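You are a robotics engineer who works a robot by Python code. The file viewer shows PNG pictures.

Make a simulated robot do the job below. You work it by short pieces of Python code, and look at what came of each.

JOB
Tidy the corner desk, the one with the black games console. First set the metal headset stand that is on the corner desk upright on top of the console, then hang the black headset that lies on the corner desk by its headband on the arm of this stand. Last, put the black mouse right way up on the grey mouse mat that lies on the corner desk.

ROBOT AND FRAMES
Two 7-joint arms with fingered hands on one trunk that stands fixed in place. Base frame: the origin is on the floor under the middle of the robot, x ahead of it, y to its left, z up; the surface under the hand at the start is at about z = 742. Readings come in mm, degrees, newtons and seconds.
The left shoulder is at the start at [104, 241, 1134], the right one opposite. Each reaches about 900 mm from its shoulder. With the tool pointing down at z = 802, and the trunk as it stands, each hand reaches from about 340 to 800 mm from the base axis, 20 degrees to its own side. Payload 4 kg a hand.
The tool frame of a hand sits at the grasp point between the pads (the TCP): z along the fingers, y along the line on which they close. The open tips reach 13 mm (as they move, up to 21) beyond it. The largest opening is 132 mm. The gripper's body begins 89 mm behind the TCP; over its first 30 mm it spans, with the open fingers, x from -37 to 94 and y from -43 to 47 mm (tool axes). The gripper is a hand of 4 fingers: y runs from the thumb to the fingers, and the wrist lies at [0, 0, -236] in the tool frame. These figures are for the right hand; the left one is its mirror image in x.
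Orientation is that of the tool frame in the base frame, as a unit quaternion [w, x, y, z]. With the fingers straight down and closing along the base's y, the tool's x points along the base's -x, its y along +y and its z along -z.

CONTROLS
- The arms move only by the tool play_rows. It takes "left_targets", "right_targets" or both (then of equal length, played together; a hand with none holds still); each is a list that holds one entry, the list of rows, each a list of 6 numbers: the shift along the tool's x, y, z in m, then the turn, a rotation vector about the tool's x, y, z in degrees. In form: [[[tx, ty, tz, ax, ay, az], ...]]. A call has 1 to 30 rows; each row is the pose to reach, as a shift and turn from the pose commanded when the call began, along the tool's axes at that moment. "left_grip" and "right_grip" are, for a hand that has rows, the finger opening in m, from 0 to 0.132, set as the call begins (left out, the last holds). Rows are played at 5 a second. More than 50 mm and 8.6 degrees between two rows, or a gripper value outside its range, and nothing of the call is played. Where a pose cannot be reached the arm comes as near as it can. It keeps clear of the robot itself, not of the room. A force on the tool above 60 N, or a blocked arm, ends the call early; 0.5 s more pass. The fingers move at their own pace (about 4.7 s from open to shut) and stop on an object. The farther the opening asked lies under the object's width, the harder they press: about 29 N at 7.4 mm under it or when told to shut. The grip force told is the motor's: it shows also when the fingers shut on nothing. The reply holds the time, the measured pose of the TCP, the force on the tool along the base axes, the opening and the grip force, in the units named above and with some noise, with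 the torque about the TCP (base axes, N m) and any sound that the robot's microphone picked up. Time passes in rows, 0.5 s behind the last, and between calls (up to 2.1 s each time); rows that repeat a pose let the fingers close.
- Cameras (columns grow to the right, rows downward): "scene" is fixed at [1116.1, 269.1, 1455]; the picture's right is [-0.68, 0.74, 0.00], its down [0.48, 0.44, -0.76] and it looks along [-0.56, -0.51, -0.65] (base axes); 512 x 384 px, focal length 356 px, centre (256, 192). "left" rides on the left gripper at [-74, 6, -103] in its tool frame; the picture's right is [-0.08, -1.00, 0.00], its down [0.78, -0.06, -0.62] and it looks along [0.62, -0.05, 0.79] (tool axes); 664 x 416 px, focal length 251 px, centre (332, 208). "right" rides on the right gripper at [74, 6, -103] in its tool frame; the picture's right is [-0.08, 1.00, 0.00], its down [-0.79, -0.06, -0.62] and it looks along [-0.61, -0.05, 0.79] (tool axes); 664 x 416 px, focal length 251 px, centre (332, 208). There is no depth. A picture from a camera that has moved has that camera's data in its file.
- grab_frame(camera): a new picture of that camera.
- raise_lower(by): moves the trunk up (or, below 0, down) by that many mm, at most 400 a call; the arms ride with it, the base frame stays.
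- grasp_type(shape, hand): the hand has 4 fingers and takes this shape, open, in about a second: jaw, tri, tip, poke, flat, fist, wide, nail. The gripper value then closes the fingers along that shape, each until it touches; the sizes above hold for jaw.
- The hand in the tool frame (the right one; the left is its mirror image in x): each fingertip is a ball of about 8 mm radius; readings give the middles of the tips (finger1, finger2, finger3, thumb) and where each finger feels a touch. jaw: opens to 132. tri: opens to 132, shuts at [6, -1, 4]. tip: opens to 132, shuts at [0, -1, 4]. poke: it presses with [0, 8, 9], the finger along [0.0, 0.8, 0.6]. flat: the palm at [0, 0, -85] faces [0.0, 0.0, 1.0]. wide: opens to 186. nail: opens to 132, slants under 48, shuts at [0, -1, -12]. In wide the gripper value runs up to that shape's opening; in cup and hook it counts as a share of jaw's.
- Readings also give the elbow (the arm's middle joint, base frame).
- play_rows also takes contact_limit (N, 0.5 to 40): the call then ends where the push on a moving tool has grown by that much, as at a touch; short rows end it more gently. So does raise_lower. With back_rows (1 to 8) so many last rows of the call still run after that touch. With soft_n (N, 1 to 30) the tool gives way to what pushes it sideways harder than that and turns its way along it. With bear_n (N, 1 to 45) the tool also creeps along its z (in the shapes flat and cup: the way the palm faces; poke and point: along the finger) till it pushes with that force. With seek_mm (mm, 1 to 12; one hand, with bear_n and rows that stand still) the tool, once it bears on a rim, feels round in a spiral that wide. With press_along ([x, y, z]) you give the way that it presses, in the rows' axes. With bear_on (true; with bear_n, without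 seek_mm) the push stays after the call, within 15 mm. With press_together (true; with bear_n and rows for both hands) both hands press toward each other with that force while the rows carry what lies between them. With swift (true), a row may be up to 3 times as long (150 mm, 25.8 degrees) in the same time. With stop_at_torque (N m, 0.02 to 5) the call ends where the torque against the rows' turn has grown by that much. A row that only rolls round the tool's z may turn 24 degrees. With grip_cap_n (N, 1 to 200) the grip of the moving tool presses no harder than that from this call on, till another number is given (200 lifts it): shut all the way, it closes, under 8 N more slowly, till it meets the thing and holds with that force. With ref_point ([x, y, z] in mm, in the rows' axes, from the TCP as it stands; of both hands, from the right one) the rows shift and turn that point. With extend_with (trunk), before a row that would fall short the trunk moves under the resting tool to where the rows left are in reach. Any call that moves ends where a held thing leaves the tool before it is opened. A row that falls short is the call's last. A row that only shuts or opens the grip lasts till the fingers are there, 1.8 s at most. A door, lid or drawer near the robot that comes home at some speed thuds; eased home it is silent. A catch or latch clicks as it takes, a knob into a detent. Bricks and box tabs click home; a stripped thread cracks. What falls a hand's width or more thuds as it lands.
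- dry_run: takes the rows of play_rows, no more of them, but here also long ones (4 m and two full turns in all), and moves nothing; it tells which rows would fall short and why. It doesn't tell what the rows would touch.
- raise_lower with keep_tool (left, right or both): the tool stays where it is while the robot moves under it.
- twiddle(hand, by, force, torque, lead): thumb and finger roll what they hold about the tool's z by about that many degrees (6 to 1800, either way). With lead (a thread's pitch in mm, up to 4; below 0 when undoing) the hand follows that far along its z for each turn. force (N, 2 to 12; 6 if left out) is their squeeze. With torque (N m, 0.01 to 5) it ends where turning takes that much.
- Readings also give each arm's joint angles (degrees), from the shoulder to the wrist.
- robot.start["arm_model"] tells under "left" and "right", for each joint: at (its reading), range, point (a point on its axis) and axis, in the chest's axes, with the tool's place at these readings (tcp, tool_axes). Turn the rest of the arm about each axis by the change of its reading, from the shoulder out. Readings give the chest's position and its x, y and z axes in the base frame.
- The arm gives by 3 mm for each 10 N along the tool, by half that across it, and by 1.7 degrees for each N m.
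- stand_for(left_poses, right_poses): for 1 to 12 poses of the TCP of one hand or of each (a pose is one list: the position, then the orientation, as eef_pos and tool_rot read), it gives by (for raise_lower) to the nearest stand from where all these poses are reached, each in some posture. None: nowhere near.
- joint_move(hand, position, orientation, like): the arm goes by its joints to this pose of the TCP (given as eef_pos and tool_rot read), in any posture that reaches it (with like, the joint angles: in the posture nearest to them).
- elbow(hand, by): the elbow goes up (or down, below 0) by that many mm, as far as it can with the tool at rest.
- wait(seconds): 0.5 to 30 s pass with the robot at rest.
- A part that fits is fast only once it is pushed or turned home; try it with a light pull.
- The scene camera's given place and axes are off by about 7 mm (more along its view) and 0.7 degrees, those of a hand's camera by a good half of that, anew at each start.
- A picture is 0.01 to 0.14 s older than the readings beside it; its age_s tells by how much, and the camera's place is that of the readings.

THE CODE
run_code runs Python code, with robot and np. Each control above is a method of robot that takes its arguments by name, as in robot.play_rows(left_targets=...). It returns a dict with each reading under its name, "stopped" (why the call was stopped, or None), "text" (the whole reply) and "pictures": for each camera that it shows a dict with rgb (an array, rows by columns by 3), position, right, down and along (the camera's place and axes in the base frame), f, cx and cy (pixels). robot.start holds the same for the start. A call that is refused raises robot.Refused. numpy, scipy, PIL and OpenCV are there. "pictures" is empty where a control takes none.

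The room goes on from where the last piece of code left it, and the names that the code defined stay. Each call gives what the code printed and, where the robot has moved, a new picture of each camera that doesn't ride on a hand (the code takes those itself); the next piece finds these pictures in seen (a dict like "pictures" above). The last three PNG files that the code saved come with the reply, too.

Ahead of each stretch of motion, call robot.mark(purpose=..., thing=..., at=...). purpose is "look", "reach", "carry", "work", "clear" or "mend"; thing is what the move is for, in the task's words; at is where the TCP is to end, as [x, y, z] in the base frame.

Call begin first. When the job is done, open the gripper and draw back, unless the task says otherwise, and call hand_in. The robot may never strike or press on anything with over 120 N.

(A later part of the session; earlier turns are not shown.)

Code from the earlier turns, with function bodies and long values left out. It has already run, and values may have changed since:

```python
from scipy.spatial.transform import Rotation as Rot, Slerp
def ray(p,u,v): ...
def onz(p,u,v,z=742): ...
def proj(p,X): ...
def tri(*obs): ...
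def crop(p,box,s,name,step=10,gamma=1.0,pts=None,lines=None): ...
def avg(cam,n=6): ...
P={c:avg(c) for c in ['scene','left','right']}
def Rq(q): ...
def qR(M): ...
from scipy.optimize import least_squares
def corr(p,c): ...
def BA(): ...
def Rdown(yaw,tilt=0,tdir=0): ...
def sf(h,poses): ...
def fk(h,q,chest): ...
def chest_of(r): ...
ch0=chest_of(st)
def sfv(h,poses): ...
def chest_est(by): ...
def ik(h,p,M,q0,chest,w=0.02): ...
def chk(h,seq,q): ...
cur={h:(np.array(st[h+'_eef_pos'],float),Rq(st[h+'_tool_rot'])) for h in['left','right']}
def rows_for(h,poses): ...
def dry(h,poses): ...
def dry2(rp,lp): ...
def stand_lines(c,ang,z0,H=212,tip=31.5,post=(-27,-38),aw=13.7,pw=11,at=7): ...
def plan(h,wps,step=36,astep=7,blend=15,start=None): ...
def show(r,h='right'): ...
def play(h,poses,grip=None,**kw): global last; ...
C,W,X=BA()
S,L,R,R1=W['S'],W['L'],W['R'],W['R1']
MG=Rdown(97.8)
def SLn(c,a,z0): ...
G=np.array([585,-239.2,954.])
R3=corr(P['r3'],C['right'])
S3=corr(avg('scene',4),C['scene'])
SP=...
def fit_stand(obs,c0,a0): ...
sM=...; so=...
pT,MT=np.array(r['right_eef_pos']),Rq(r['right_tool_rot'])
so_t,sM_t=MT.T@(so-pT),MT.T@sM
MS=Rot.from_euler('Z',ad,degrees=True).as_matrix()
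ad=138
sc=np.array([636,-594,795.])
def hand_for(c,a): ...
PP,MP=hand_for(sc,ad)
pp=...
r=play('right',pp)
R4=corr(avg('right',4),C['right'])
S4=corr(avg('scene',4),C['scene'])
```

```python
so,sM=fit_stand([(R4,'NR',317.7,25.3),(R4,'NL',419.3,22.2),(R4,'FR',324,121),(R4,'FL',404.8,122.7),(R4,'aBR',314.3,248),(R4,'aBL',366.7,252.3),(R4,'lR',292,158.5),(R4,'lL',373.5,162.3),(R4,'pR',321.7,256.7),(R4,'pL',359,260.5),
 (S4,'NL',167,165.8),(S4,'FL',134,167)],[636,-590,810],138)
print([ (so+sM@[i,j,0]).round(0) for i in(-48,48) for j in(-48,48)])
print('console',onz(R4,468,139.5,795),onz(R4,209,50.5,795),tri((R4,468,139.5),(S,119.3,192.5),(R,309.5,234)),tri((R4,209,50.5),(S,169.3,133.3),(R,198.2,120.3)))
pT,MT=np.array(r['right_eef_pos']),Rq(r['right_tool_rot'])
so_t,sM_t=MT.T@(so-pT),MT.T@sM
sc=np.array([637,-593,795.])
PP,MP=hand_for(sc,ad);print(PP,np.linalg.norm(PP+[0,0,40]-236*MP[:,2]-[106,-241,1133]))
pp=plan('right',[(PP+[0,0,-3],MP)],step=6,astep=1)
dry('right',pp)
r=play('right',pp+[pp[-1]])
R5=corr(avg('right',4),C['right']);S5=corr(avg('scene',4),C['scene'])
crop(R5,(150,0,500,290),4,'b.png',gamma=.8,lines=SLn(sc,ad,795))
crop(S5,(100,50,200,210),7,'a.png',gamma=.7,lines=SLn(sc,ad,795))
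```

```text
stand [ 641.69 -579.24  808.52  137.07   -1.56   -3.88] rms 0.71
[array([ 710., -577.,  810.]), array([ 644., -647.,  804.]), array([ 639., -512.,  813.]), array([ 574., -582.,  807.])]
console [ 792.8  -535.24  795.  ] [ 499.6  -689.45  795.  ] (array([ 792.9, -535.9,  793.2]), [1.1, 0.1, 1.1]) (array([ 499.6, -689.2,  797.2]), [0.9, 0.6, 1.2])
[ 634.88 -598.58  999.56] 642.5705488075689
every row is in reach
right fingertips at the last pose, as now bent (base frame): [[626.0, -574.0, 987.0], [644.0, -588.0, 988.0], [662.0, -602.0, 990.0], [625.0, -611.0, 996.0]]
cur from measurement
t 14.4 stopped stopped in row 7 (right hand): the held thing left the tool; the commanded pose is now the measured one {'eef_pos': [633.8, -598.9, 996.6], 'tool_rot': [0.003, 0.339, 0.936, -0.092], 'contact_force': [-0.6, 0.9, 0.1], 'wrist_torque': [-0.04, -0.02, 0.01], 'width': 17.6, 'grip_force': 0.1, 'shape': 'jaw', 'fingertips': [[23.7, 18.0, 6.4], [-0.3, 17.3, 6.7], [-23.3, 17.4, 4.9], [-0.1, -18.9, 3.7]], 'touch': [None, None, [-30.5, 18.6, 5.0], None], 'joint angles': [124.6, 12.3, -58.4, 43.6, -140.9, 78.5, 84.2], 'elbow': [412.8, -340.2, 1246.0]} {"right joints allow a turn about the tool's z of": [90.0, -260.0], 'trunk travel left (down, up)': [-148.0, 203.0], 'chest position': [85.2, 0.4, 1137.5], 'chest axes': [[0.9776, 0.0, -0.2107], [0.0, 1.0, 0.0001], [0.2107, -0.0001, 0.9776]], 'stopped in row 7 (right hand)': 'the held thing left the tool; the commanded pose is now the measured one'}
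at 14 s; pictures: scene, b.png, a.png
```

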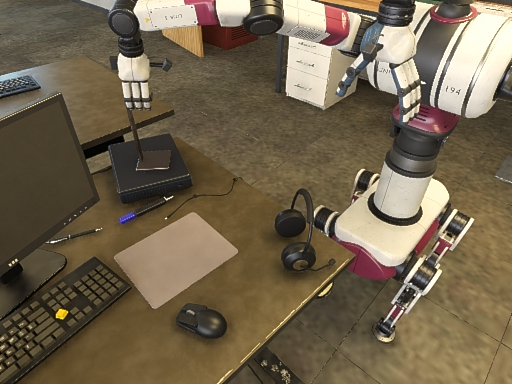

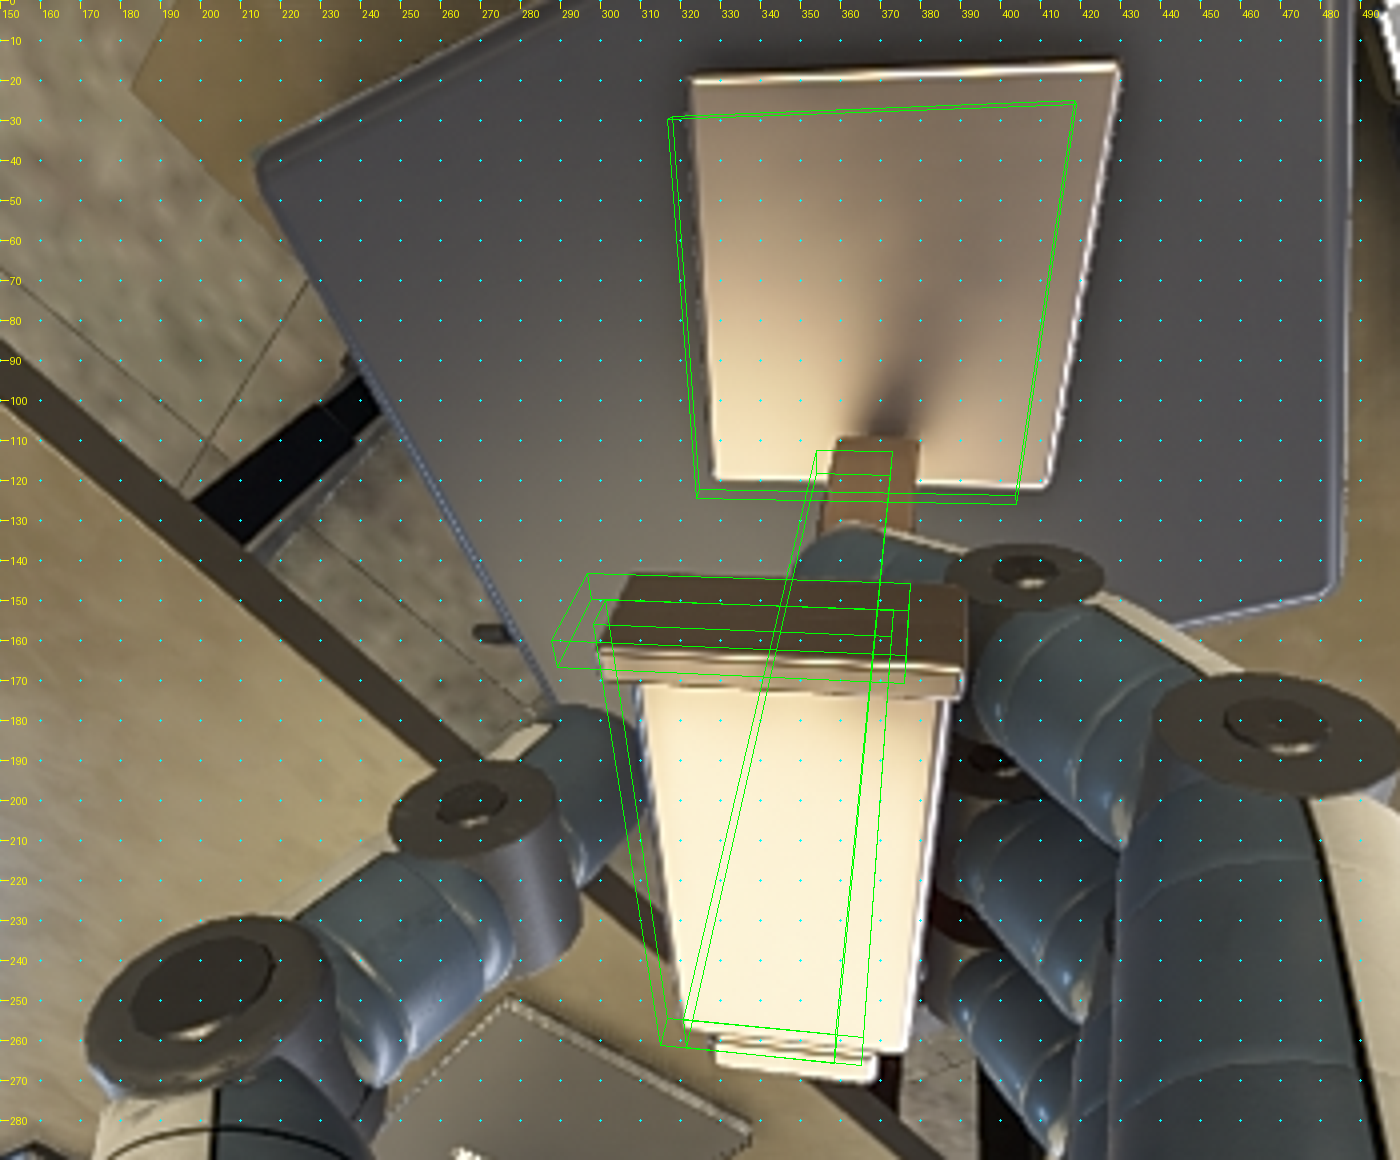

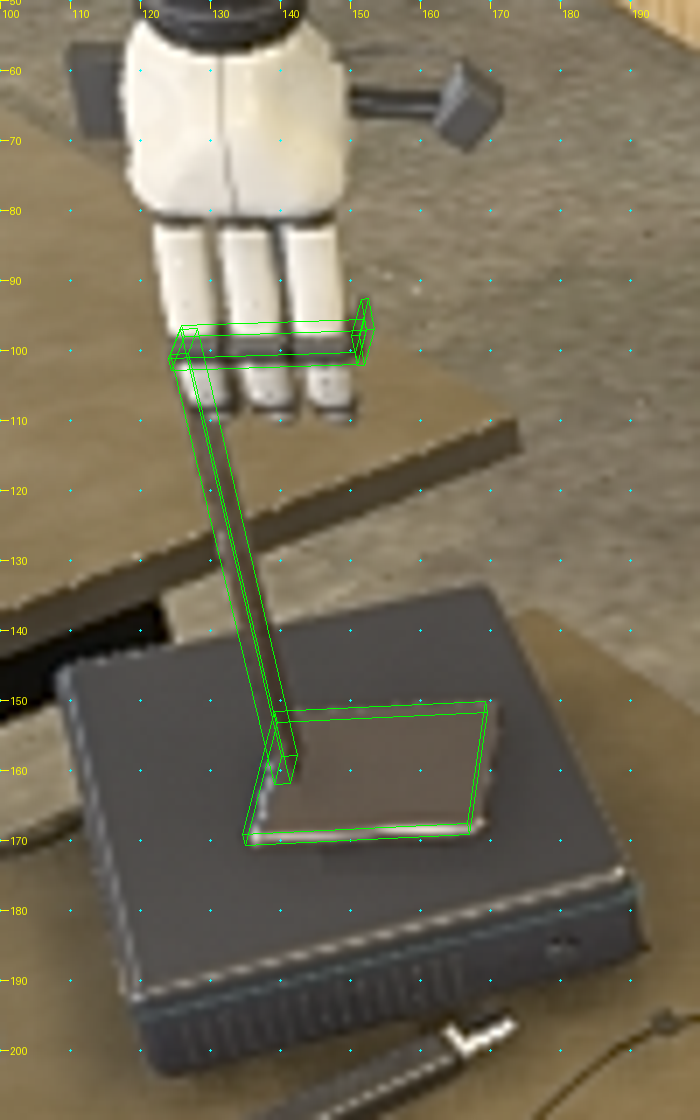

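```python
so,sM=fit_stand([(R5,'NR',323,20.3),(R5,'NL',429.5,16.5),(R5,'FR',328.5,119.7),(R5,'FL',411.5,121.5),(R5,'aBR',321,257),(R5,'aBL',376.3,262.7),(R5,'lR',300.8,170),(R5,'lL',389.8,174.3),(R5,'pR',329.3,265.3),(R5,'pL',368.5,270.3),
 (S5,'NL',168.7,168),(S5,'FL',136.2,169.3)],[636,-590,810],138)
print([ (so+sM@[i,j,0]).round(0) for i in(-48,48) for j in(-48,48)])
S5=corr(avg('scene',8),C['scene'])
crop(S5,(265,180,345,280),12,'a.png',gamma=.6,step=5)
crop(R,(560,110,645,190),12,'b.png',gamma=.6,step=5)
crop(R1,(530,135,620,232),11,'c.png',gamma=.6,step=5)
```

```text
stand [ 636.1  -582.49  799.32  137.97   -1.42   -0.48] rms 0.66
[array([ 704., -579.,  799.]), array([ 640., -650.,  798.]), array([ 633., -515.,  801.]), array([ 568., -586.,  800.])]
at 14 s; pictures: a.png, b.png, c.png
```

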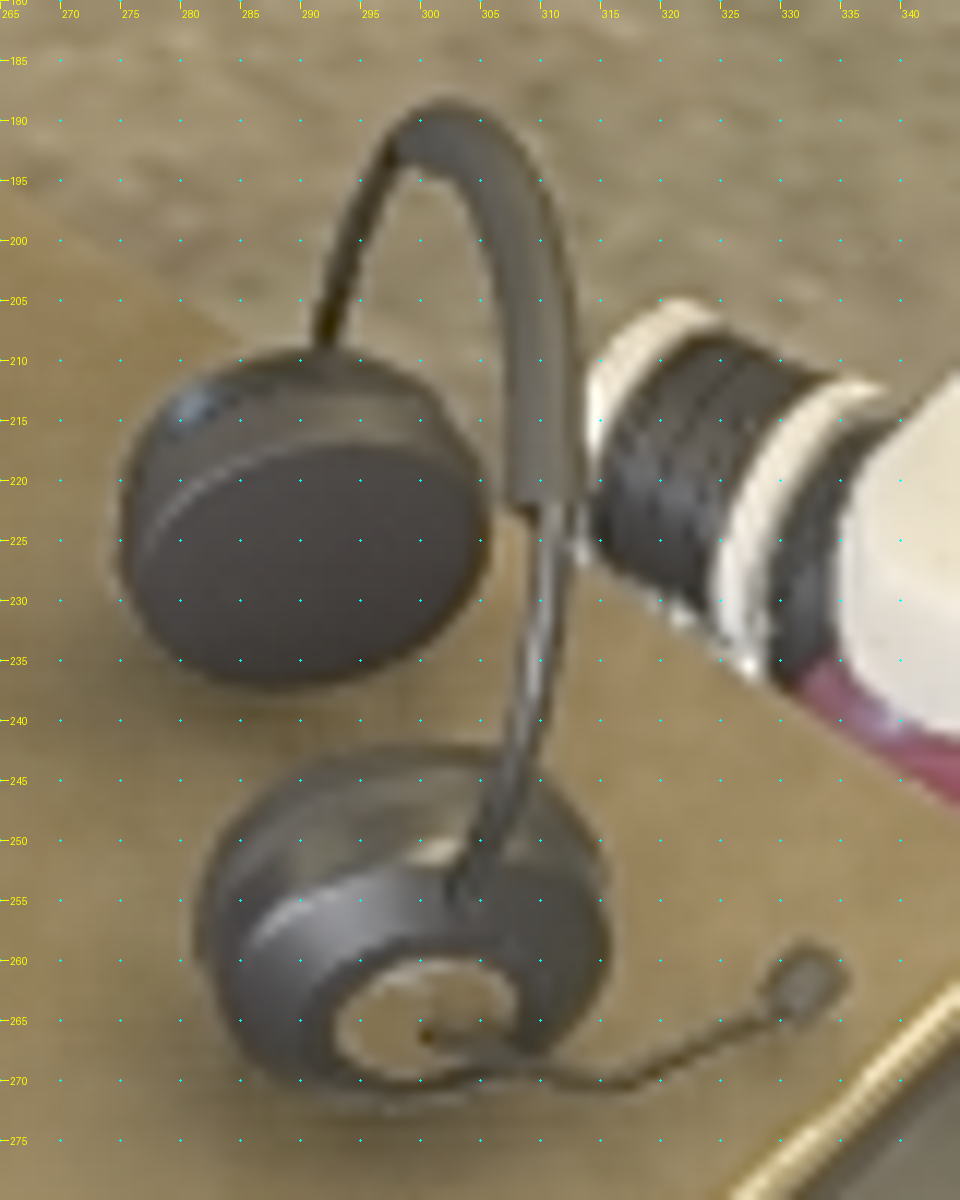

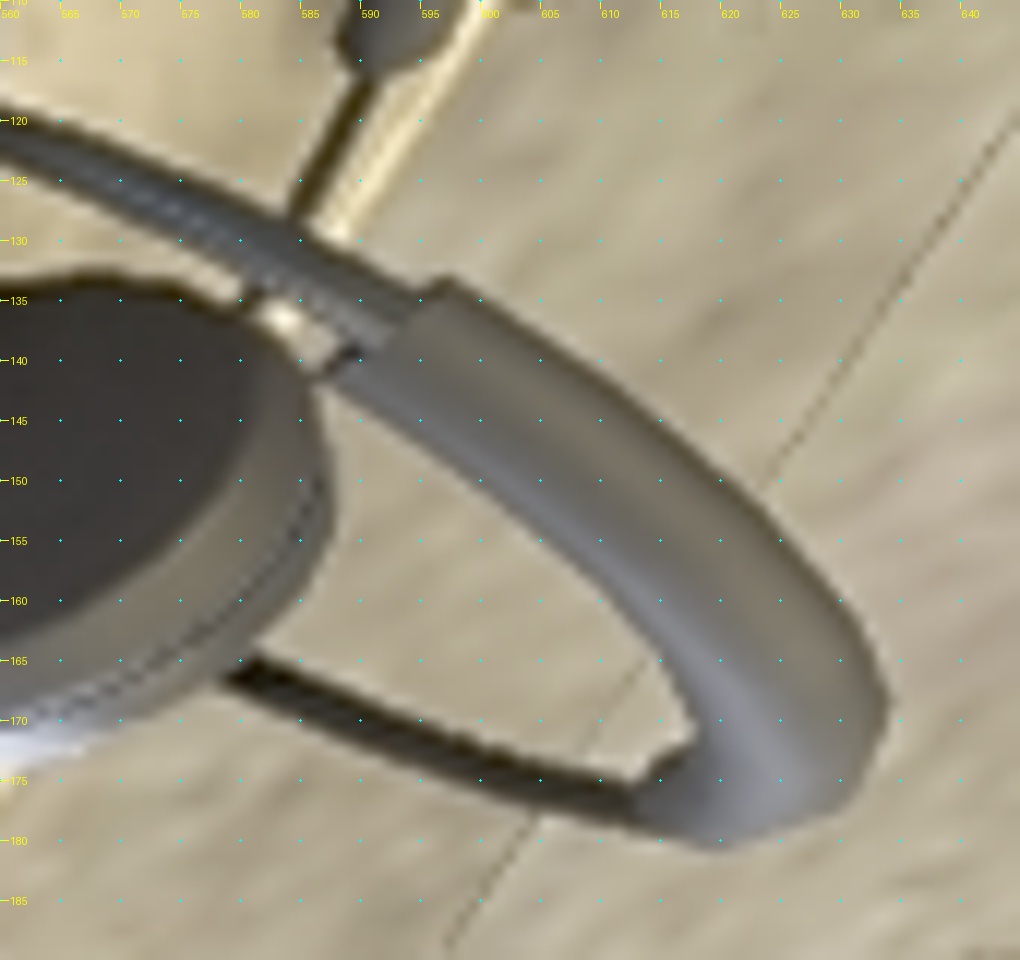

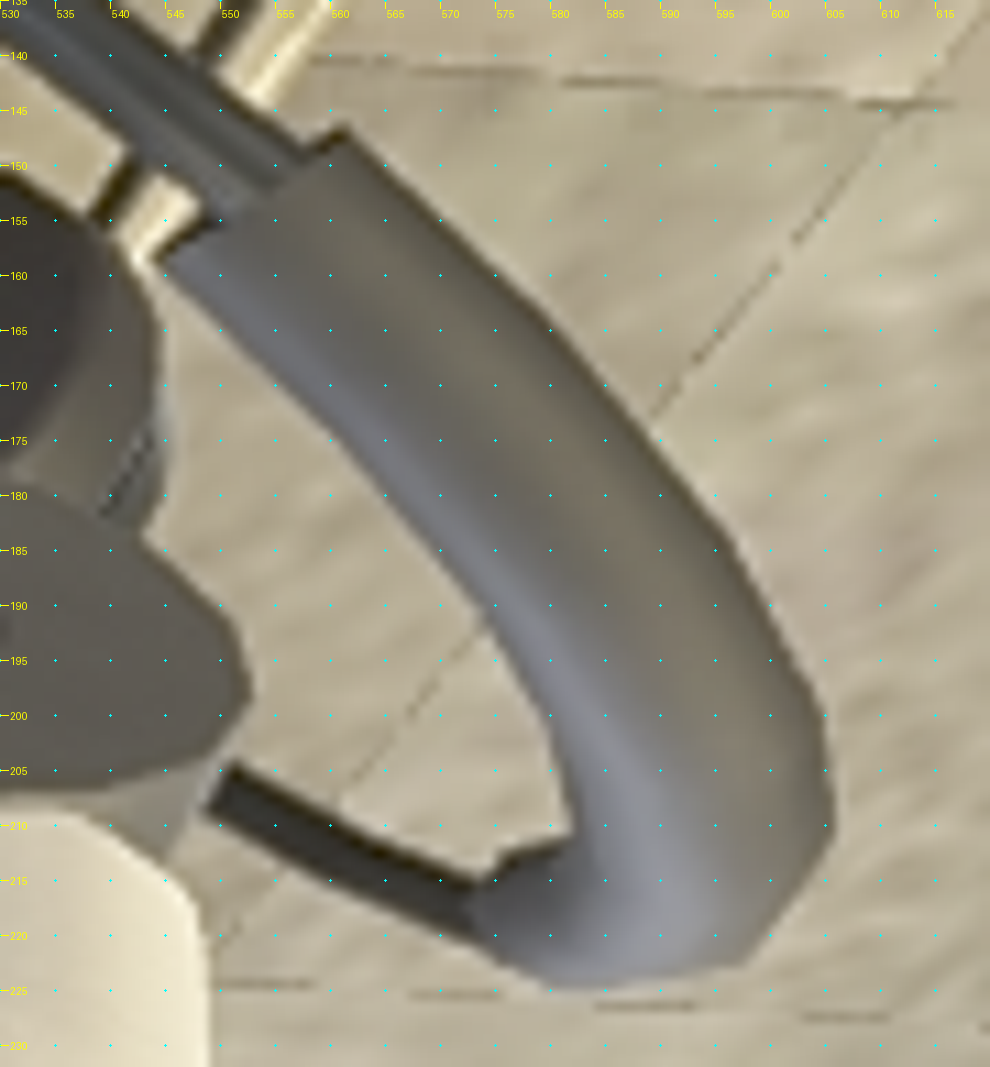

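```python
sil=[(S,u,v) for u,v in [(302,188.3),(307,191.3),(311,199),(313,208),(313.6,217),(307.2,220),(307.2,211),(305.6,202),(303,195.5)]]
sil+=[(R,u,v) for u,v in [(600,134.6),(610,141),(620,148.5),(628,157.5),(634,169),(630,177.3),(620,181),(590,143.7),(600,151),(610,160),(615.5,166)]]
sil+=[(R1,u,v) for u,v in [(565,150),(580,164),(590,176),(600,191),(605.7,208),(597.5,222.5),(584,225),(548,162.3),(560,174.5),(570,186),(578,198),(581.5,207)]]
ends=[(R,-1,592.3,137.2),(R1,-1,552.7,152.5),(S,1,310.3,222.3),(R1,1,579,218),(R,1,617,176),(S,-1,299.5,192.5)]
def band_pts(x,th):
    M=Rot.from_euler('ZX',x[3:5],degrees=True).as_matrix()
    return x[:3]+(np.c_[x[5]*np.sin(th),0*th,x[6]*(np.cos(th)-1)])@M.T
def fit_band(sil,ends,x0):
    th=np.linspace(-1.3,1.3,521)
    def f(x):
        Bp=band_pts(x,th);o=[]
        for p,u,v in sil:
            c,d=ray(p,u,v);o.append(np.linalg.norm(np.cross(Bp-c,d),axis=1).min()-x[7])
        for p,s,u,v in ends: o+=list((proj(p,band_pts(x,np.array([s*x[8]]))[0])-[u,v])*.3)
        o.append((x[5]-x[6])*.02)
        return np.array(o)
    s=least_squares(f,x0);print(s.x,s.fun.round(1));return s.x
hb=fit_band(sil,ends,[576,-54,928,48,-6,65,65,7,.95])
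print(band_pts(hb,np.radians([-55,-40,-20,0,20,40,55])))
print('cup1 outer centre',tri((R,522.5,110.7),(R1,466,105.5)),'attach',tri((R,535,115.5),(R1,480,113)))
print('cup2 inner centre',tri((R,556.5,150),(R1,510,170)))
```

```text
[573.99 -50.25 919.75  47.89  -8.21  64.37  55.14   7.24   0.97] [ 0.4 -1.2 -0.7 -0.3 -0.3 -0.2 -0.7 -0.3  0.1 -0.1  0.   0.4 -0.1 -0.
 -0.7 -0.1  0.   0.4  0.6  0.4  0.1  0.3  0.3  0.5  0.9  0.6  0.2 -0.2
  0.  -0.2 -0.2  0.  -0.1  0.  -0.4 -0.  -0.   0.1  0.4 -0.1  0.6  0.1
  0.4 -0.2  0.2]
[[541.12 -91.62 896.48]
 [547.61 -82.18 906.98]
 [559.58 -66.9  916.46]
 [573.99 -50.25 919.75]
 [589.1  -34.23 916.46]
 [603.1  -20.79 906.98]
 [611.84 -13.38 896.48]]
cup1 outer centre (array([ 536. , -122.5,  782.6]), [0.2, 0.2]) attach (array([ 536.2, -117.6,  809.3]), [0.2, 0.2])
cup2 inner centre (array([651.9,  30.5, 721. ]), [1.4, 1.4])
at 14 s; pictures: none, as the robot has not moved
```

```python
p0,M0=cur['right']
ua=np.array([np.cos(np.radians(138)),np.sin(np.radians(138)),0]);ub=np.array([np.cos(np.radians(48)),np.sin(np.radians(48)),0])
robot.mark(purpose='clear',thing='metal headset stand',at=[631,-586,1045])
p1=p0+ua*2.5+ub*4
r=play('right',[(p0+(p1-p0)*min(1,(i+1)/7),M0) for i in range(8)],grip=64)
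R6=corr(avg('right',4),C['right']);S6=corr(avg('scene',4),C['scene'])
crop(R6,(200,0,500,290),4,'b.png',gamma=.8)
crop(S6,(100,50,200,210),7,'a.png',gamma=.7)
```

```text
t 16.7 stopped None {'eef_pos': [633.8, -594.2, 997.2], 'tool_rot': [0.003, 0.339, 0.936, -0.092], 'contact_force': [0.4, 0.4, 0.1], 'wrist_torque': [-0.02, 0.0, -0.01], 'width': 64.0, 'grip_force': 0.2, 'shape': 'jaw', 'fingertips': [[22.9, 39.1, 5.4], [0.7, 39.9, 5.9], [-22.9, 40.1, 5.3], [0.0, -41.3, 4.4]], 'joint angles': [124.8, 11.6, -58.4, 44.5, -140.8, 78.4, 84.2], 'elbow': [416.0, -335.8, 1246.0]} {"right joints allow a turn about the tool's z of": [90.0, -260.0], 'trunk travel left (down, up)': [-148.0, 203.0], 'chest position': [85.4, 0.5, 1137.4], 'chest axes': [[0.9775, 0.0, -0.2109], [0.0, 1.0, 0.0], [0.2109, 0.0, 0.9775]]}
at 17 s; pictures: scene, b.png, a.png
```

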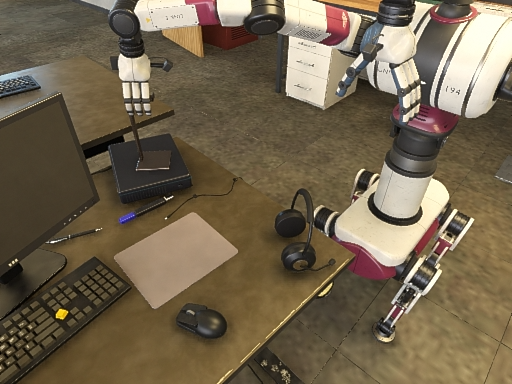

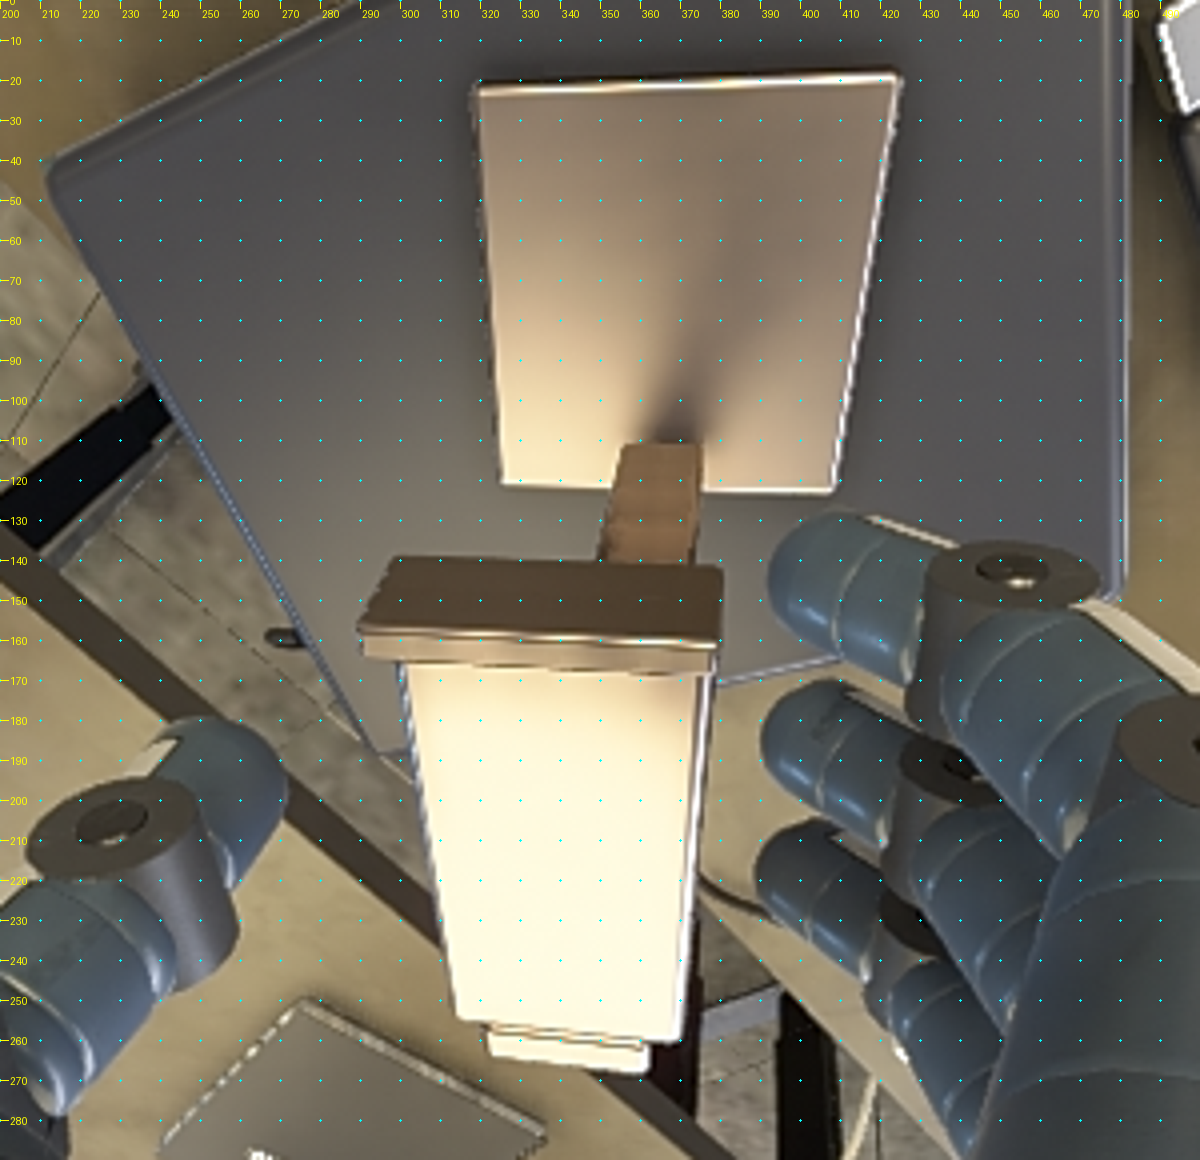

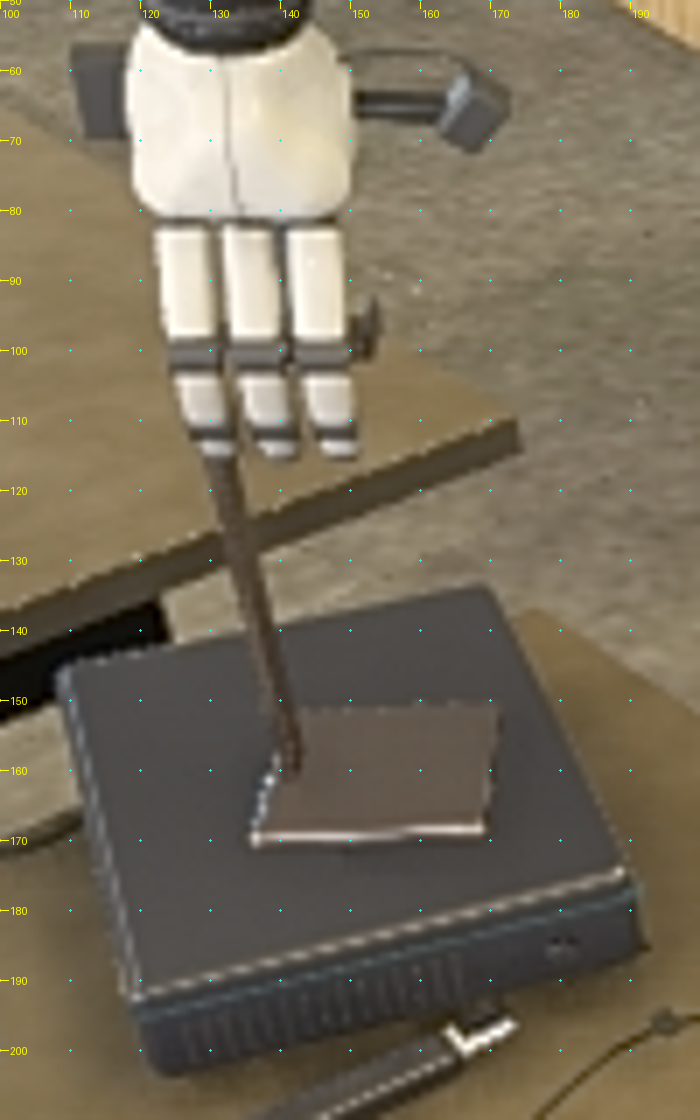

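```python
so,sM=fit_stand([(R6,'NR',319.5,22.5),(R6,'NL',424.8,19),(R6,'FR',325.2,121),(R6,'FL',408,122.7),(R6,'aBR',314.3,254.2),(R6,'aBL',369.7,260),(R6,'lR',291.3,164.3),(R6,'lL',378.5,168.3),(R6,'pR',322.5,263.2),(R6,'pL',361.8,267.8),
 (S6,'NL',169,168.3),(S6,'FL',136.2,169.4)],[636,-590,810],138)
print('arm mid',so+sM@[0,0,213.5],'lip',so+sM@[33,0,221.5])
print('console c4',onz(R6,294,189.5,796),onz(R6,481,149.5,796),onz(R6,212,46,796))
def Rhs(yaw,lean,side): # lean about the closing axis, side about the band's direction (as the band leans)
    a=np.radians(yaw-90);return Rot.from_rotvec(-np.radians(side)*np.array([np.cos(a),np.sin(a),0])).as_matrix()@Rdown(yaw,lean,yaw-90)
p0,M0=cur['right']
LP=((440,250,1136),Rdown(90))
for lean,side in [(15,0),(15,8),(20,4),(20,8),(25,8)]:
    Mh=Rhs(138,lean,side);Mc=Rhs(138,lean,side-8);g=np.array([574,-50,922.])
    seq=[('up',p0-M0[:,2]*45,M0),('mid',(600,-330,1035),Rdown(95,5,48)),('hs',g-Mh[:,2]*45,Mh),('hs',g,Mh),('lift',g+[0,-10,40],Mh),('mid',(575,-330,1040),Mc),('pre',np.array([636,-582,1048])+ua*75,Mc),('hang',(638,-584,1048),Mc),('hang',(638,-584,1020),Mc)]
    print(lean,side,'wrist',g-236*Mh[:,2]);dry2([(p,M) for n,p,M in seq],LP);dry2([(p,M) for n,p,M in seq],cur['left'])
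    q=chk('right',[s+(ch0,) for s in seq],r['right_joint angles'])
```

```text
stand [ 636.6  -582.07  799.07  137.92   -0.61   -0.53] rms 0.76
arm mid [ 636.95 -585.04 1012.55] lip [ 612.48 -563.04 1020.9 ]
console c4 [ 686.03 -774.24  796.  ] [ 793.78 -534.15  796.  ] [ 498.34 -689.41  796.  ]
15 0 wrist [ 533.13  -95.39 1149.96]
right hand would fall short: row 8, 9 (row 8: the arm is stretched; short by 13.0 mm and 0.0 degrees; the last pose is in reach with the trunk moved by -50.0 mm; with extend_with the robot looks for a place from which the rows are in reach)
right hand would fall short: row 8, 9 (row 8: the arm is stretched; short by 12.0 mm and 0.0 degrees; the last pose is in reach with the trunk moved by -50.0 mm; with extend_with the robot looks for a place from which the rows are in reach)
up [ 127.   12.  -60.   40. -142.   84.   86.] err 0.0 margin 22 elbow [ 409. -338. 1260.]
mid [ 155.   -9.  -28.   89. -148.   62.   51.] err 0.0 margin 14 elbow [ 329. -202. 1392.]
hs [ 162.  -15.   11.  106. -152.   32.   37.] err 0.0 margin 8 elbow [ 293. -149. 1407.]
hs [ 156.  -15.   12.  104. -152.   27.   37.] err 0.0 margin 8 elbow [ 321. -144. 1383.]
lift [ 161.  -15.   11.  104. -152.   32.   37.] err 0.0 margin 8 elbow [ 300. -149. 1402.]
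mid [ 161.    3.  -24.   93. -149.   63.    5.] err 0.0 margin 9 elbow [ 306. -268. 1412.]
pre [ 147.   20.  -39.   61. -150.   82.   -7.] err 0.0 margin 14 elbow [ 342. -379. 1341.]
hang [ 123.   35.  -32.   11. -145.  102.    6.] err 7.6 margin 9 elbow [ 368. -450. 1208.]
hang [ 120.   35.  -31.   11. -145.  101.    5.] err 4.1 margin 9 elbow [ 370. -452. 1193.]
15 8 wrist [ 509.55  -74.16 1147.74]
right hand would fall short: row 3, 4, 5 (row 3: the arm would meet the robot's body; short by 7.0 mm and 1.0 degrees; another posture of the arm reaches the last pose; with extend_with the robot looks for a place from which the rows are in reach)
right hand would fall short: row 3, 4, 5 (row 3: the arm would meet the robot's body; short by 12.0 mm and 2.0 degrees; another posture of the arm reaches the last pose; with extend_with the robot looks for a place from which the rows are in reach)
up [ 127.   12.  -60.   40. -142.   84.   86.] err 0.0 margin 22 elbow [ 409. -338. 1260.]
mid [ 155.   -9.  -28.   89. -148.   62.   51.] err 0.0 margin 14 elbow [ 329. -202. 1392.]
hs [ 166.  -20.   13.  110. -154.   25.   41.] err 0.1 margin 3 elbow [ 270. -119. 1410.]
hs [ 159.  -21.   13.  108. -153.   20.   40.] err 0.1 margin 2 elbow [ 302. -114. 1386.]
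lift [ 164.  -19.   12.  108. -154.   26.   40.] err 0.1 margin 4 elbow [ 279. -121. 1405.]
mid [ 164.   -2.  -25.  100. -145.   54.    0.] err 0.0 margin 6 elbow [ 291. -240. 1423.]
pre [ 153.   17.  -40.   73. -150.   70.  -11.] err 0.0 margin 14 elbow [ 325. -361. 1369.]
hang [ 137.   27.  -37.   38. -148.   84.   -4.] err 0.0 margin 16 elbow [ 362. -415. 1282.]
hang [ 136.   27.  -36.   42. -148.   80.   -5.] err 0.0 margin 16 elbow [ 365. -413. 1278.]
20 4 wrist [ 508.49  -99.63 1143.23]
every row is in reach
right hand would fall short: row 4 (row 4: the arm would meet the other arm; short by 11.0 mm and 0.0 degrees; another posture of the arm reaches the last pose; with extend_with the robot looks for a place from which the rows are in reach)
up [ 127.   12.  -60.   40. -142.   84.   86.] err 0.0 margin 22 elbow [ 409. -338. 1260.]
mid [ 155.   -9.  -28.   89. -148.   62.   51.] err 0.0 margin 14 elbow [ 329. -202. 1392.]
hs [ 165.  -12.   14.  113. -151.   21.   34.] err 0.0 margin 5 elbow [ 284. -163. 1417.]
hs [ 157.  -13.   15.  110. -150.   16.   33.] err 0.0 margin 10 elbow [ 317. -158. 1391.]
lift [ 163.  -12.   13.  110. -151.   22.   34.] err 0.0 margin 7 elbow [ 292. -162. 1411.]
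mid [ 164.    2.  -25.   99. -144.   57.   -1.] err 0.0 margin 6 elbow [ 291. -268. 1422.]
pre [ 152.   22.  -38.   68. -149.   75.  -10.] err 0.0 margin 15 elbow [ 321. -387. 1358.]
hang [ 131.   33.  -32.   26. -146.   93.   -0.] err 0.1 margin 18 elbow [ 360. -441. 1248.]
hang [ 131.   32.  -32.   32. -146.   88.   -3.] err 0.0 margin 18 elbow [ 362. -438. 1249.]
20 8 wrist [ 497.05  -89.33 1141.61]
every row is in reach
right hand would fall short: row 3, 4, 5 (row 3: the arm would meet the other arm; short by 18.0 mm and 3.0 degrees; another posture of the arm reaches the last pose; with extend_with the robot looks for a place from which the rows are in reach)
up [ 127.   12.  -60.   40. -142.   84.   86.] err 0.0 margin 22 elbow [ 409. -338. 1260.]
mid [ 155.   -9.  -28.   89. -148.   62.   51.] err 0.0 margin 14 elbow [ 329. -202. 1392.]
hs [ 166.  -14.   15.  115. -151.   17.   36.] err 0.0 margin 4 elbow [ 274. -147. 1419.]
hs [ 159.  -15.   15.  112. -151.   12.   35.] err 0.0 margin 8 elbow [ 309. -143. 1393.]
lift [ 164.  -15.   14.  112. -152.   18.   35.] err 0.0 margin 6 elbow [ 283. -147. 1413.]
mid [ 165.   -1.  -26.  102. -140.   53.   -6.] err 0.0 margin 5 elbow [ 287. -250. 1426.]
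pre [ 155.   21.  -38.   73. -149.   69.  -12.] err 0.0 margin 15 elbow [ 312. -379. 1371.]
hang [ 138.   30.  -34.   40. -147.   83.   -5.] err 0.0 margin 17 elbow [ 352. -426. 1284.]
hang [ 137.   30.  -34.   43. -147.   80.   -7.] err 0.0 margin 17 elbow [ 355. -426. 1280.]
25 8 wrist [ 485.14 -104.2  1133.81]
every row is in reach
right hand would fall short: row 3, 4, 5 (row 3: the arm would meet the other arm; short by 13.0 mm and 2.0 degrees; another posture of the arm reaches the last pose; with extend_with the robot looks for a place from which the rows are in reach)
up [ 127.   12.  -60.   40. -142.   84.   86.] err 0.0 margin 22 elbow [ 409. -338. 1260.]
mid [ 155.   -9.  -28.   89. -148.   62.   51.] err 0.0 margin 14 elbow [ 329. -202. 1392.]
hs [ 165.   -8.   18.  119. -150.    9.   30.] err 0.0 margin 5 elbow [ 282. -185. 1423.]
hs [ 157.   -9.   18.  115. -149.    4.   29.] err 0.0 margin 13 elbow [ 320. -180. 1395.]
lift [ 164.   -9.   16.  116. -150.   11.   30.] err 0.0 margin 6 elbow [ 291. -181. 1417.]
mid [ 165.    1.  -27.  105. -135.   52.  -11.] err 0.0 margin 5 elbow [ 282. -263. 1428.]
pre [ 155.   22.  -40.   74. -144.   70.  -16.] err 0.0 margin 15 elbow [ 309. -387. 1369.]
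hang [ 139.   31.  -35.   41. -142.   83.   -8.] err 0.0 margin 22 elbow [ 347. -433. 1284.]
hang [ 137.   31.  -35.   44. -142.   80.  -10.] err 0.0 margin 22 elbow [ 351. -433. 1279.]
at 17 s; pictures: scene
```

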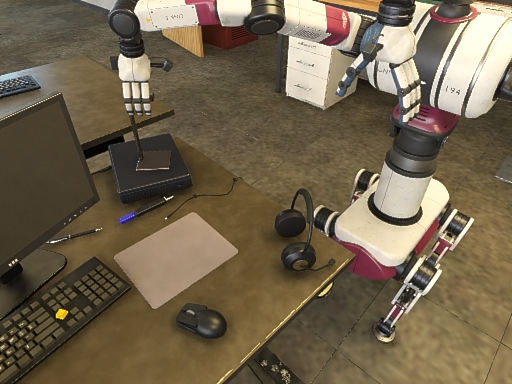

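```python
STAND=(so.copy(),sM.copy())
Mh=Rhs(137.9,18,8)
def hs_grasp(hb): return band_pts(hb,np.radians([-21]))[0]-Mh@np.array([0,-0.7,3.0])
g=hs_grasp(hb);print(g)
pre=g-Mh[:,2]*42
pp=plan('right',[(p0+np.array([-2,3,52]),M0),((600,-330,1030),Rdown(97,7,48)),(pre,Mh)],step=38,astep=7,blend=10)
lp=plan('left',[((445,230,1136),cur['left'][1])],step=26)
lp=lp+[lp[-1]]*(len(pp)-len(lp));print(len(pp),[p.round(0).tolist() for p,M in pp[:6]])
d=robot.dry_run(right_targets=rows_for('right',pp+[(g,Mh)]),left_targets=rows_for('left',lp+[lp[-1]]));print(d['text'])
if d['text'].startswith('every row'):
    robot.mark(purpose='reach',thing='black headset',at=g.round(0).tolist())
    r=play('right',pp,grip=50,left_targets=rows_for('left',lp));cur['left']=lp[-1];show(r,'left')
    R7=corr(avg('right',4),C['right']);S7=corr(avg('scene',4),C['scene'])
    BL=[band_pts(hb,np.linspace(-.97,.97,30))]
    crop(R7,(150,0,500,330),3.6,'b.png',gamma=.6,lines=BL)
    crop(S7,(250,130,360,285),7,'a.png',gamma=.7,lines=BL)
```

```text
[557.48 -67.67 918.85]
19 [[634.0, -594.0, 1007.0], [633.0, -592.0, 1030.0], [630.0, -574.0, 1047.0], [626.0, -539.0, 1045.0], [622.0, -504.0, 1042.0], [617.0, -468.0, 1040.0]]
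every row is in reach
left fingertips at the last pose, as now bent (base frame): [[467.0, 304.0, 1131.0], [444.0, 304.0, 1131.0], [421.0, 304.0, 1131.0], [444.0, 154.0, 1132.0]]
right fingertips at the last pose, as now bent (base frame): [[518.0, -57.0, 901.0], [531.0, -40.0, 908.0], [544.0, -23.0, 916.0], [590.0, -94.0, 921.0]]
t 21.0 stopped None {'eef_pos': [545.3, -72.1, 958.6], 'tool_rot': [0.172, -0.408, 0.897, 0.001], 'contact_force': [-0.1, 0.0, -0.4], 'wrist_torque': [-0.02, -0.04, -0.01], 'width': 50.7, 'grip_force': 0.1, 'shape': 'jaw', 'fingertips': [[22.5, 33.1, 4.1], [-0.2, 32.0, 5.5], [-23.0, 32.6, 5.2], [0.0, -34.6, 2.6]], 'joint angles': [167.9, -15.3, 14.0, 117.6, -147.9, 17.6, 32.2], 'elbow': [267.8, -144.0, 1421.6]} {"left joints allow a turn about the tool's z of": [150.0, -210.0], "right joints allow a turn about the tool's z of": [0.0, -210.0], 'trunk travel left (down, up)': [-148.0, 203.0], 'chest position': [85.2, 0.6, 1137.3], 'chest axes': [[0.9775, 0.0, -0.2109], [0.0, 1.0, 0.0], [0.2109, 0.0, 0.9775]]}
t 21.0 stopped None {'eef_pos': [444.6, 231.2, 1135.8], 'tool_rot': [0.001, 0.0, 1.0, 0.0], 'contact_force': [0.2, 0.2, 0.2], 'wrist_torque': [0.02, 0.0, 0.01], 'width': 131.8, 'grip_force': 0.1, 'shape': 'jaw', 'fingertips': [[-23.1, 74.0, 5.3], [0.5, 73.9, 4.9], [23.6, 73.9, 4.5], [0.2, -76.1, 3.9]], 'joint angles': [150.6, 50.8, 73.4, 113.1, 125.7, 98.6, -29.4], 'elbow': [270.4, 489.3, 1304.5]} {"left joints allow a turn about the tool's z of": [150.0, -210.0], "right joints allow a turn about the tool's z of": [0.0, -210.0], 'trunk travel left (down, up)': [-148.0, 203.0], 'chest position': [85.2, 0.6, 1137.3], 'chest axes': [[0.9775, 0.0, -0.2109], [0.0, 1.0, 0.0], [0.2109, 0.0, 0.9775]]}
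at 21 s; pictures: scene, b.png, a.png
```

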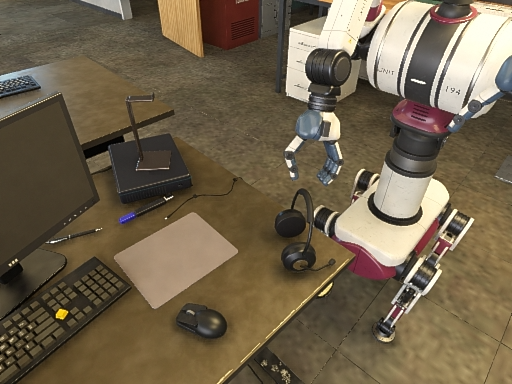

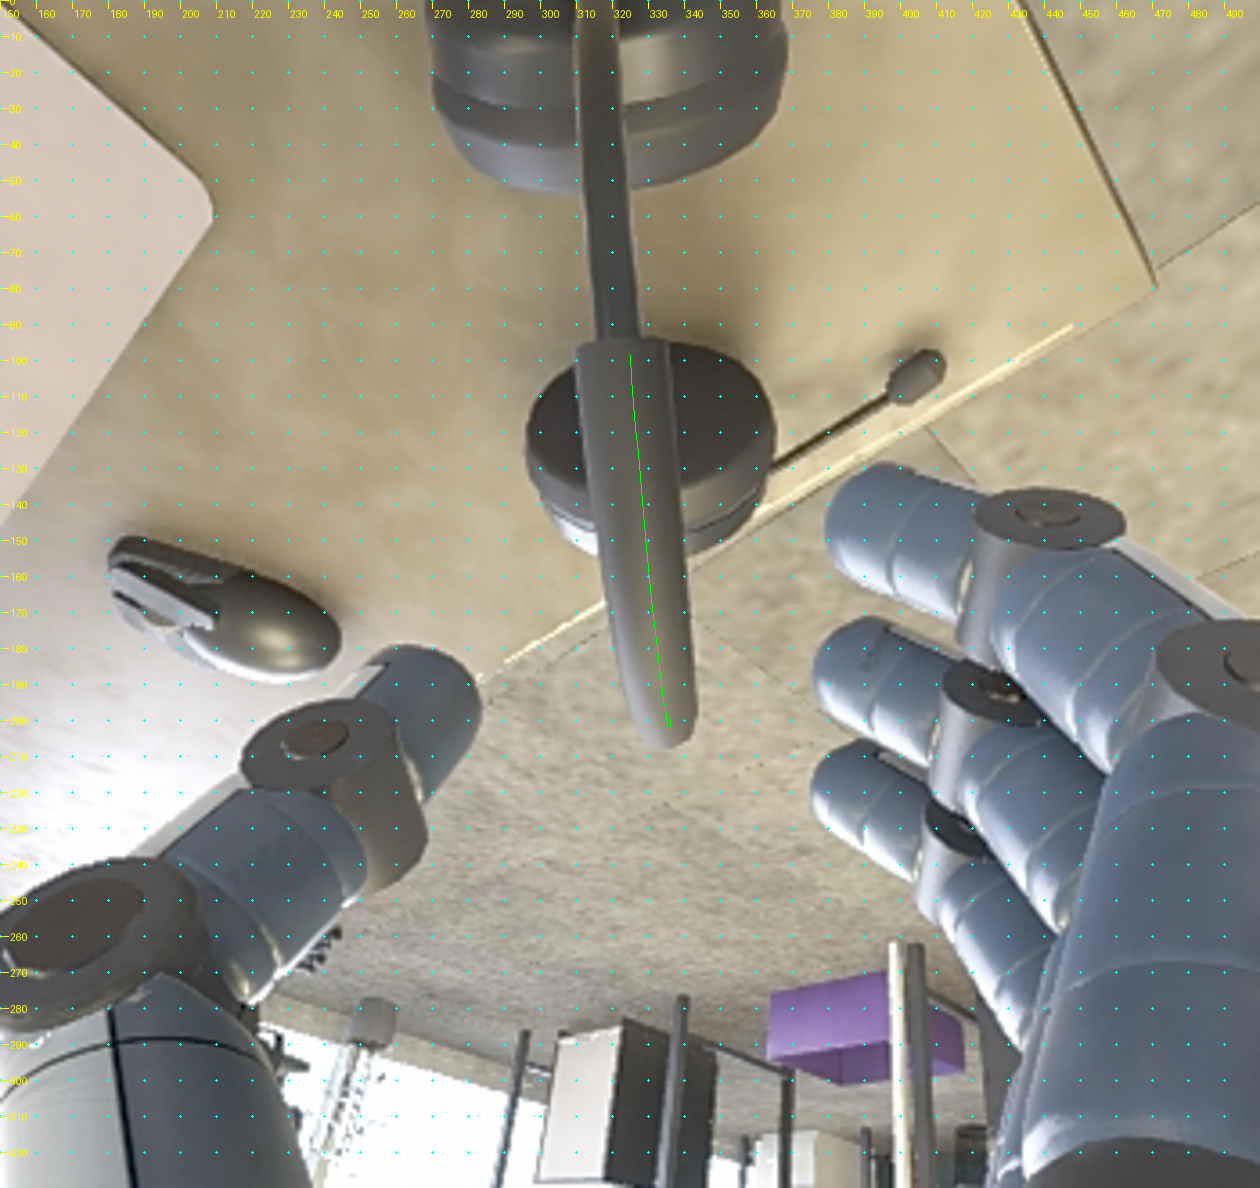

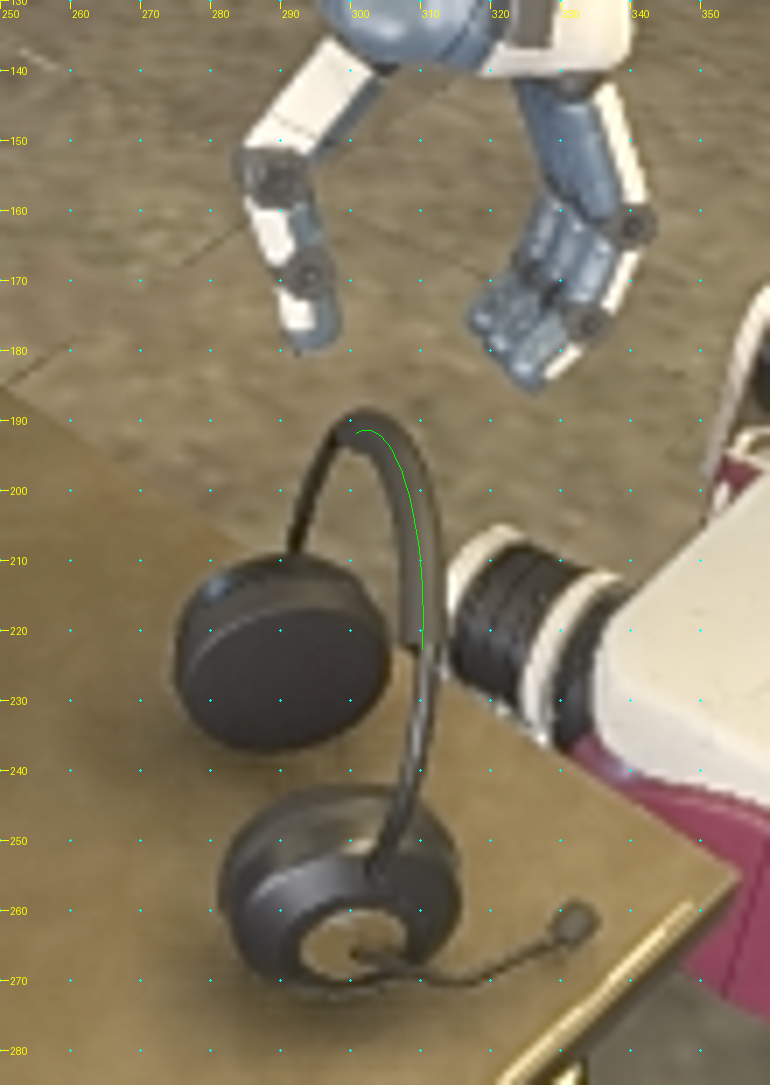

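```python
sil7=[(R7,u,v) for u,v in [(310.5,100),(335.8,100),(312,130),(339,130),(316.5,160),(341.6,160),(322,190),(343.3,190),(335,207.5)]]
hb2=fit_band(sil+sil7,ends+[(R7,-1,323,97)],hb)
g=hs_grasp(hb2);print(g)
r=play('right',plan('right',[(g,Mh)],step=20),grip=36)
R8=corr(avg('right',4),C['right']);S8=corr(avg('scene',4),C['scene'])
BL=[band_pts(hb2,np.linspace(-.97,.97,30))]
tp=[np.array(r['right_eef_pos'])+Rq(r['right_tool_rot'])@np.array(t) for t in r['right_fingertips']]
crop(R8,(200,0,480,300),4,'b.png',gamma=.6,lines=BL,pts=tp)
crop(S8,(265,160,345,280),10,'a.png',gamma=.7,lines=BL,pts=tp)
```

```text
[573.31 -51.44 920.62  48.31  -7.93  79.52  93.71   7.36   0.73] [-0.7 -1.5 -0.8 -0.2 -0.2 -0.5 -1.1 -0.5  0.1  0.   0.3  0.5 -0.2 -0.1
 -0.3  0.2 -0.4 -0.1  0.3  0.3  0.2  0.5  0.4  0.4  0.7  1.   0.6 -0.6
 -0.5 -0.5 -0.4 -0.1  0.7 -0.2  1.6  0.4  1.2  0.6  0.9 -0.1 -2.  -0.2
  0.  -0.6 -0.1  0.  -0.1  0.5 -0.2  0.7  0.1  0.3 -0.4  0.2  0.1 -0.3]
[553.56 -73.25 917.18]
t 22.4 stopped None {'eef_pos': [554.1, -72.1, 916.8], 'tool_rot': [0.17, -0.409, 0.897, 0.001], 'contact_force': [-0.2, -0.3, -0.6], 'wrist_torque': [0.0, 0.0, -0.02], 'width': 35.1, 'grip_force': 0.0, 'shape': 'jaw', 'fingertips': [[23.1, 26.6, 4.6], [0.1, 24.4, 6.4], [-22.0, 24.8, 6.6], [-0.1, -27.1, 3.4]], 'joint angles': [160.7, -14.8, 13.9, 116.3, -146.5, 11.7, 29.6], 'elbow': [300.0, -146.9, 1399.7]} {"right joints allow a turn about the tool's z of": [10.0, -210.0], 'trunk travel left (down, up)': [-148.0, 203.0], 'chest position': [85.4, 0.5, 1137.3], 'chest axes': [[0.9774, 0.0, -0.2112], [0.0, 1.0, 0.0], [0.2112, 0.0, 0.9774]]}
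at 22 s; pictures: scene, b.png, a.png
```

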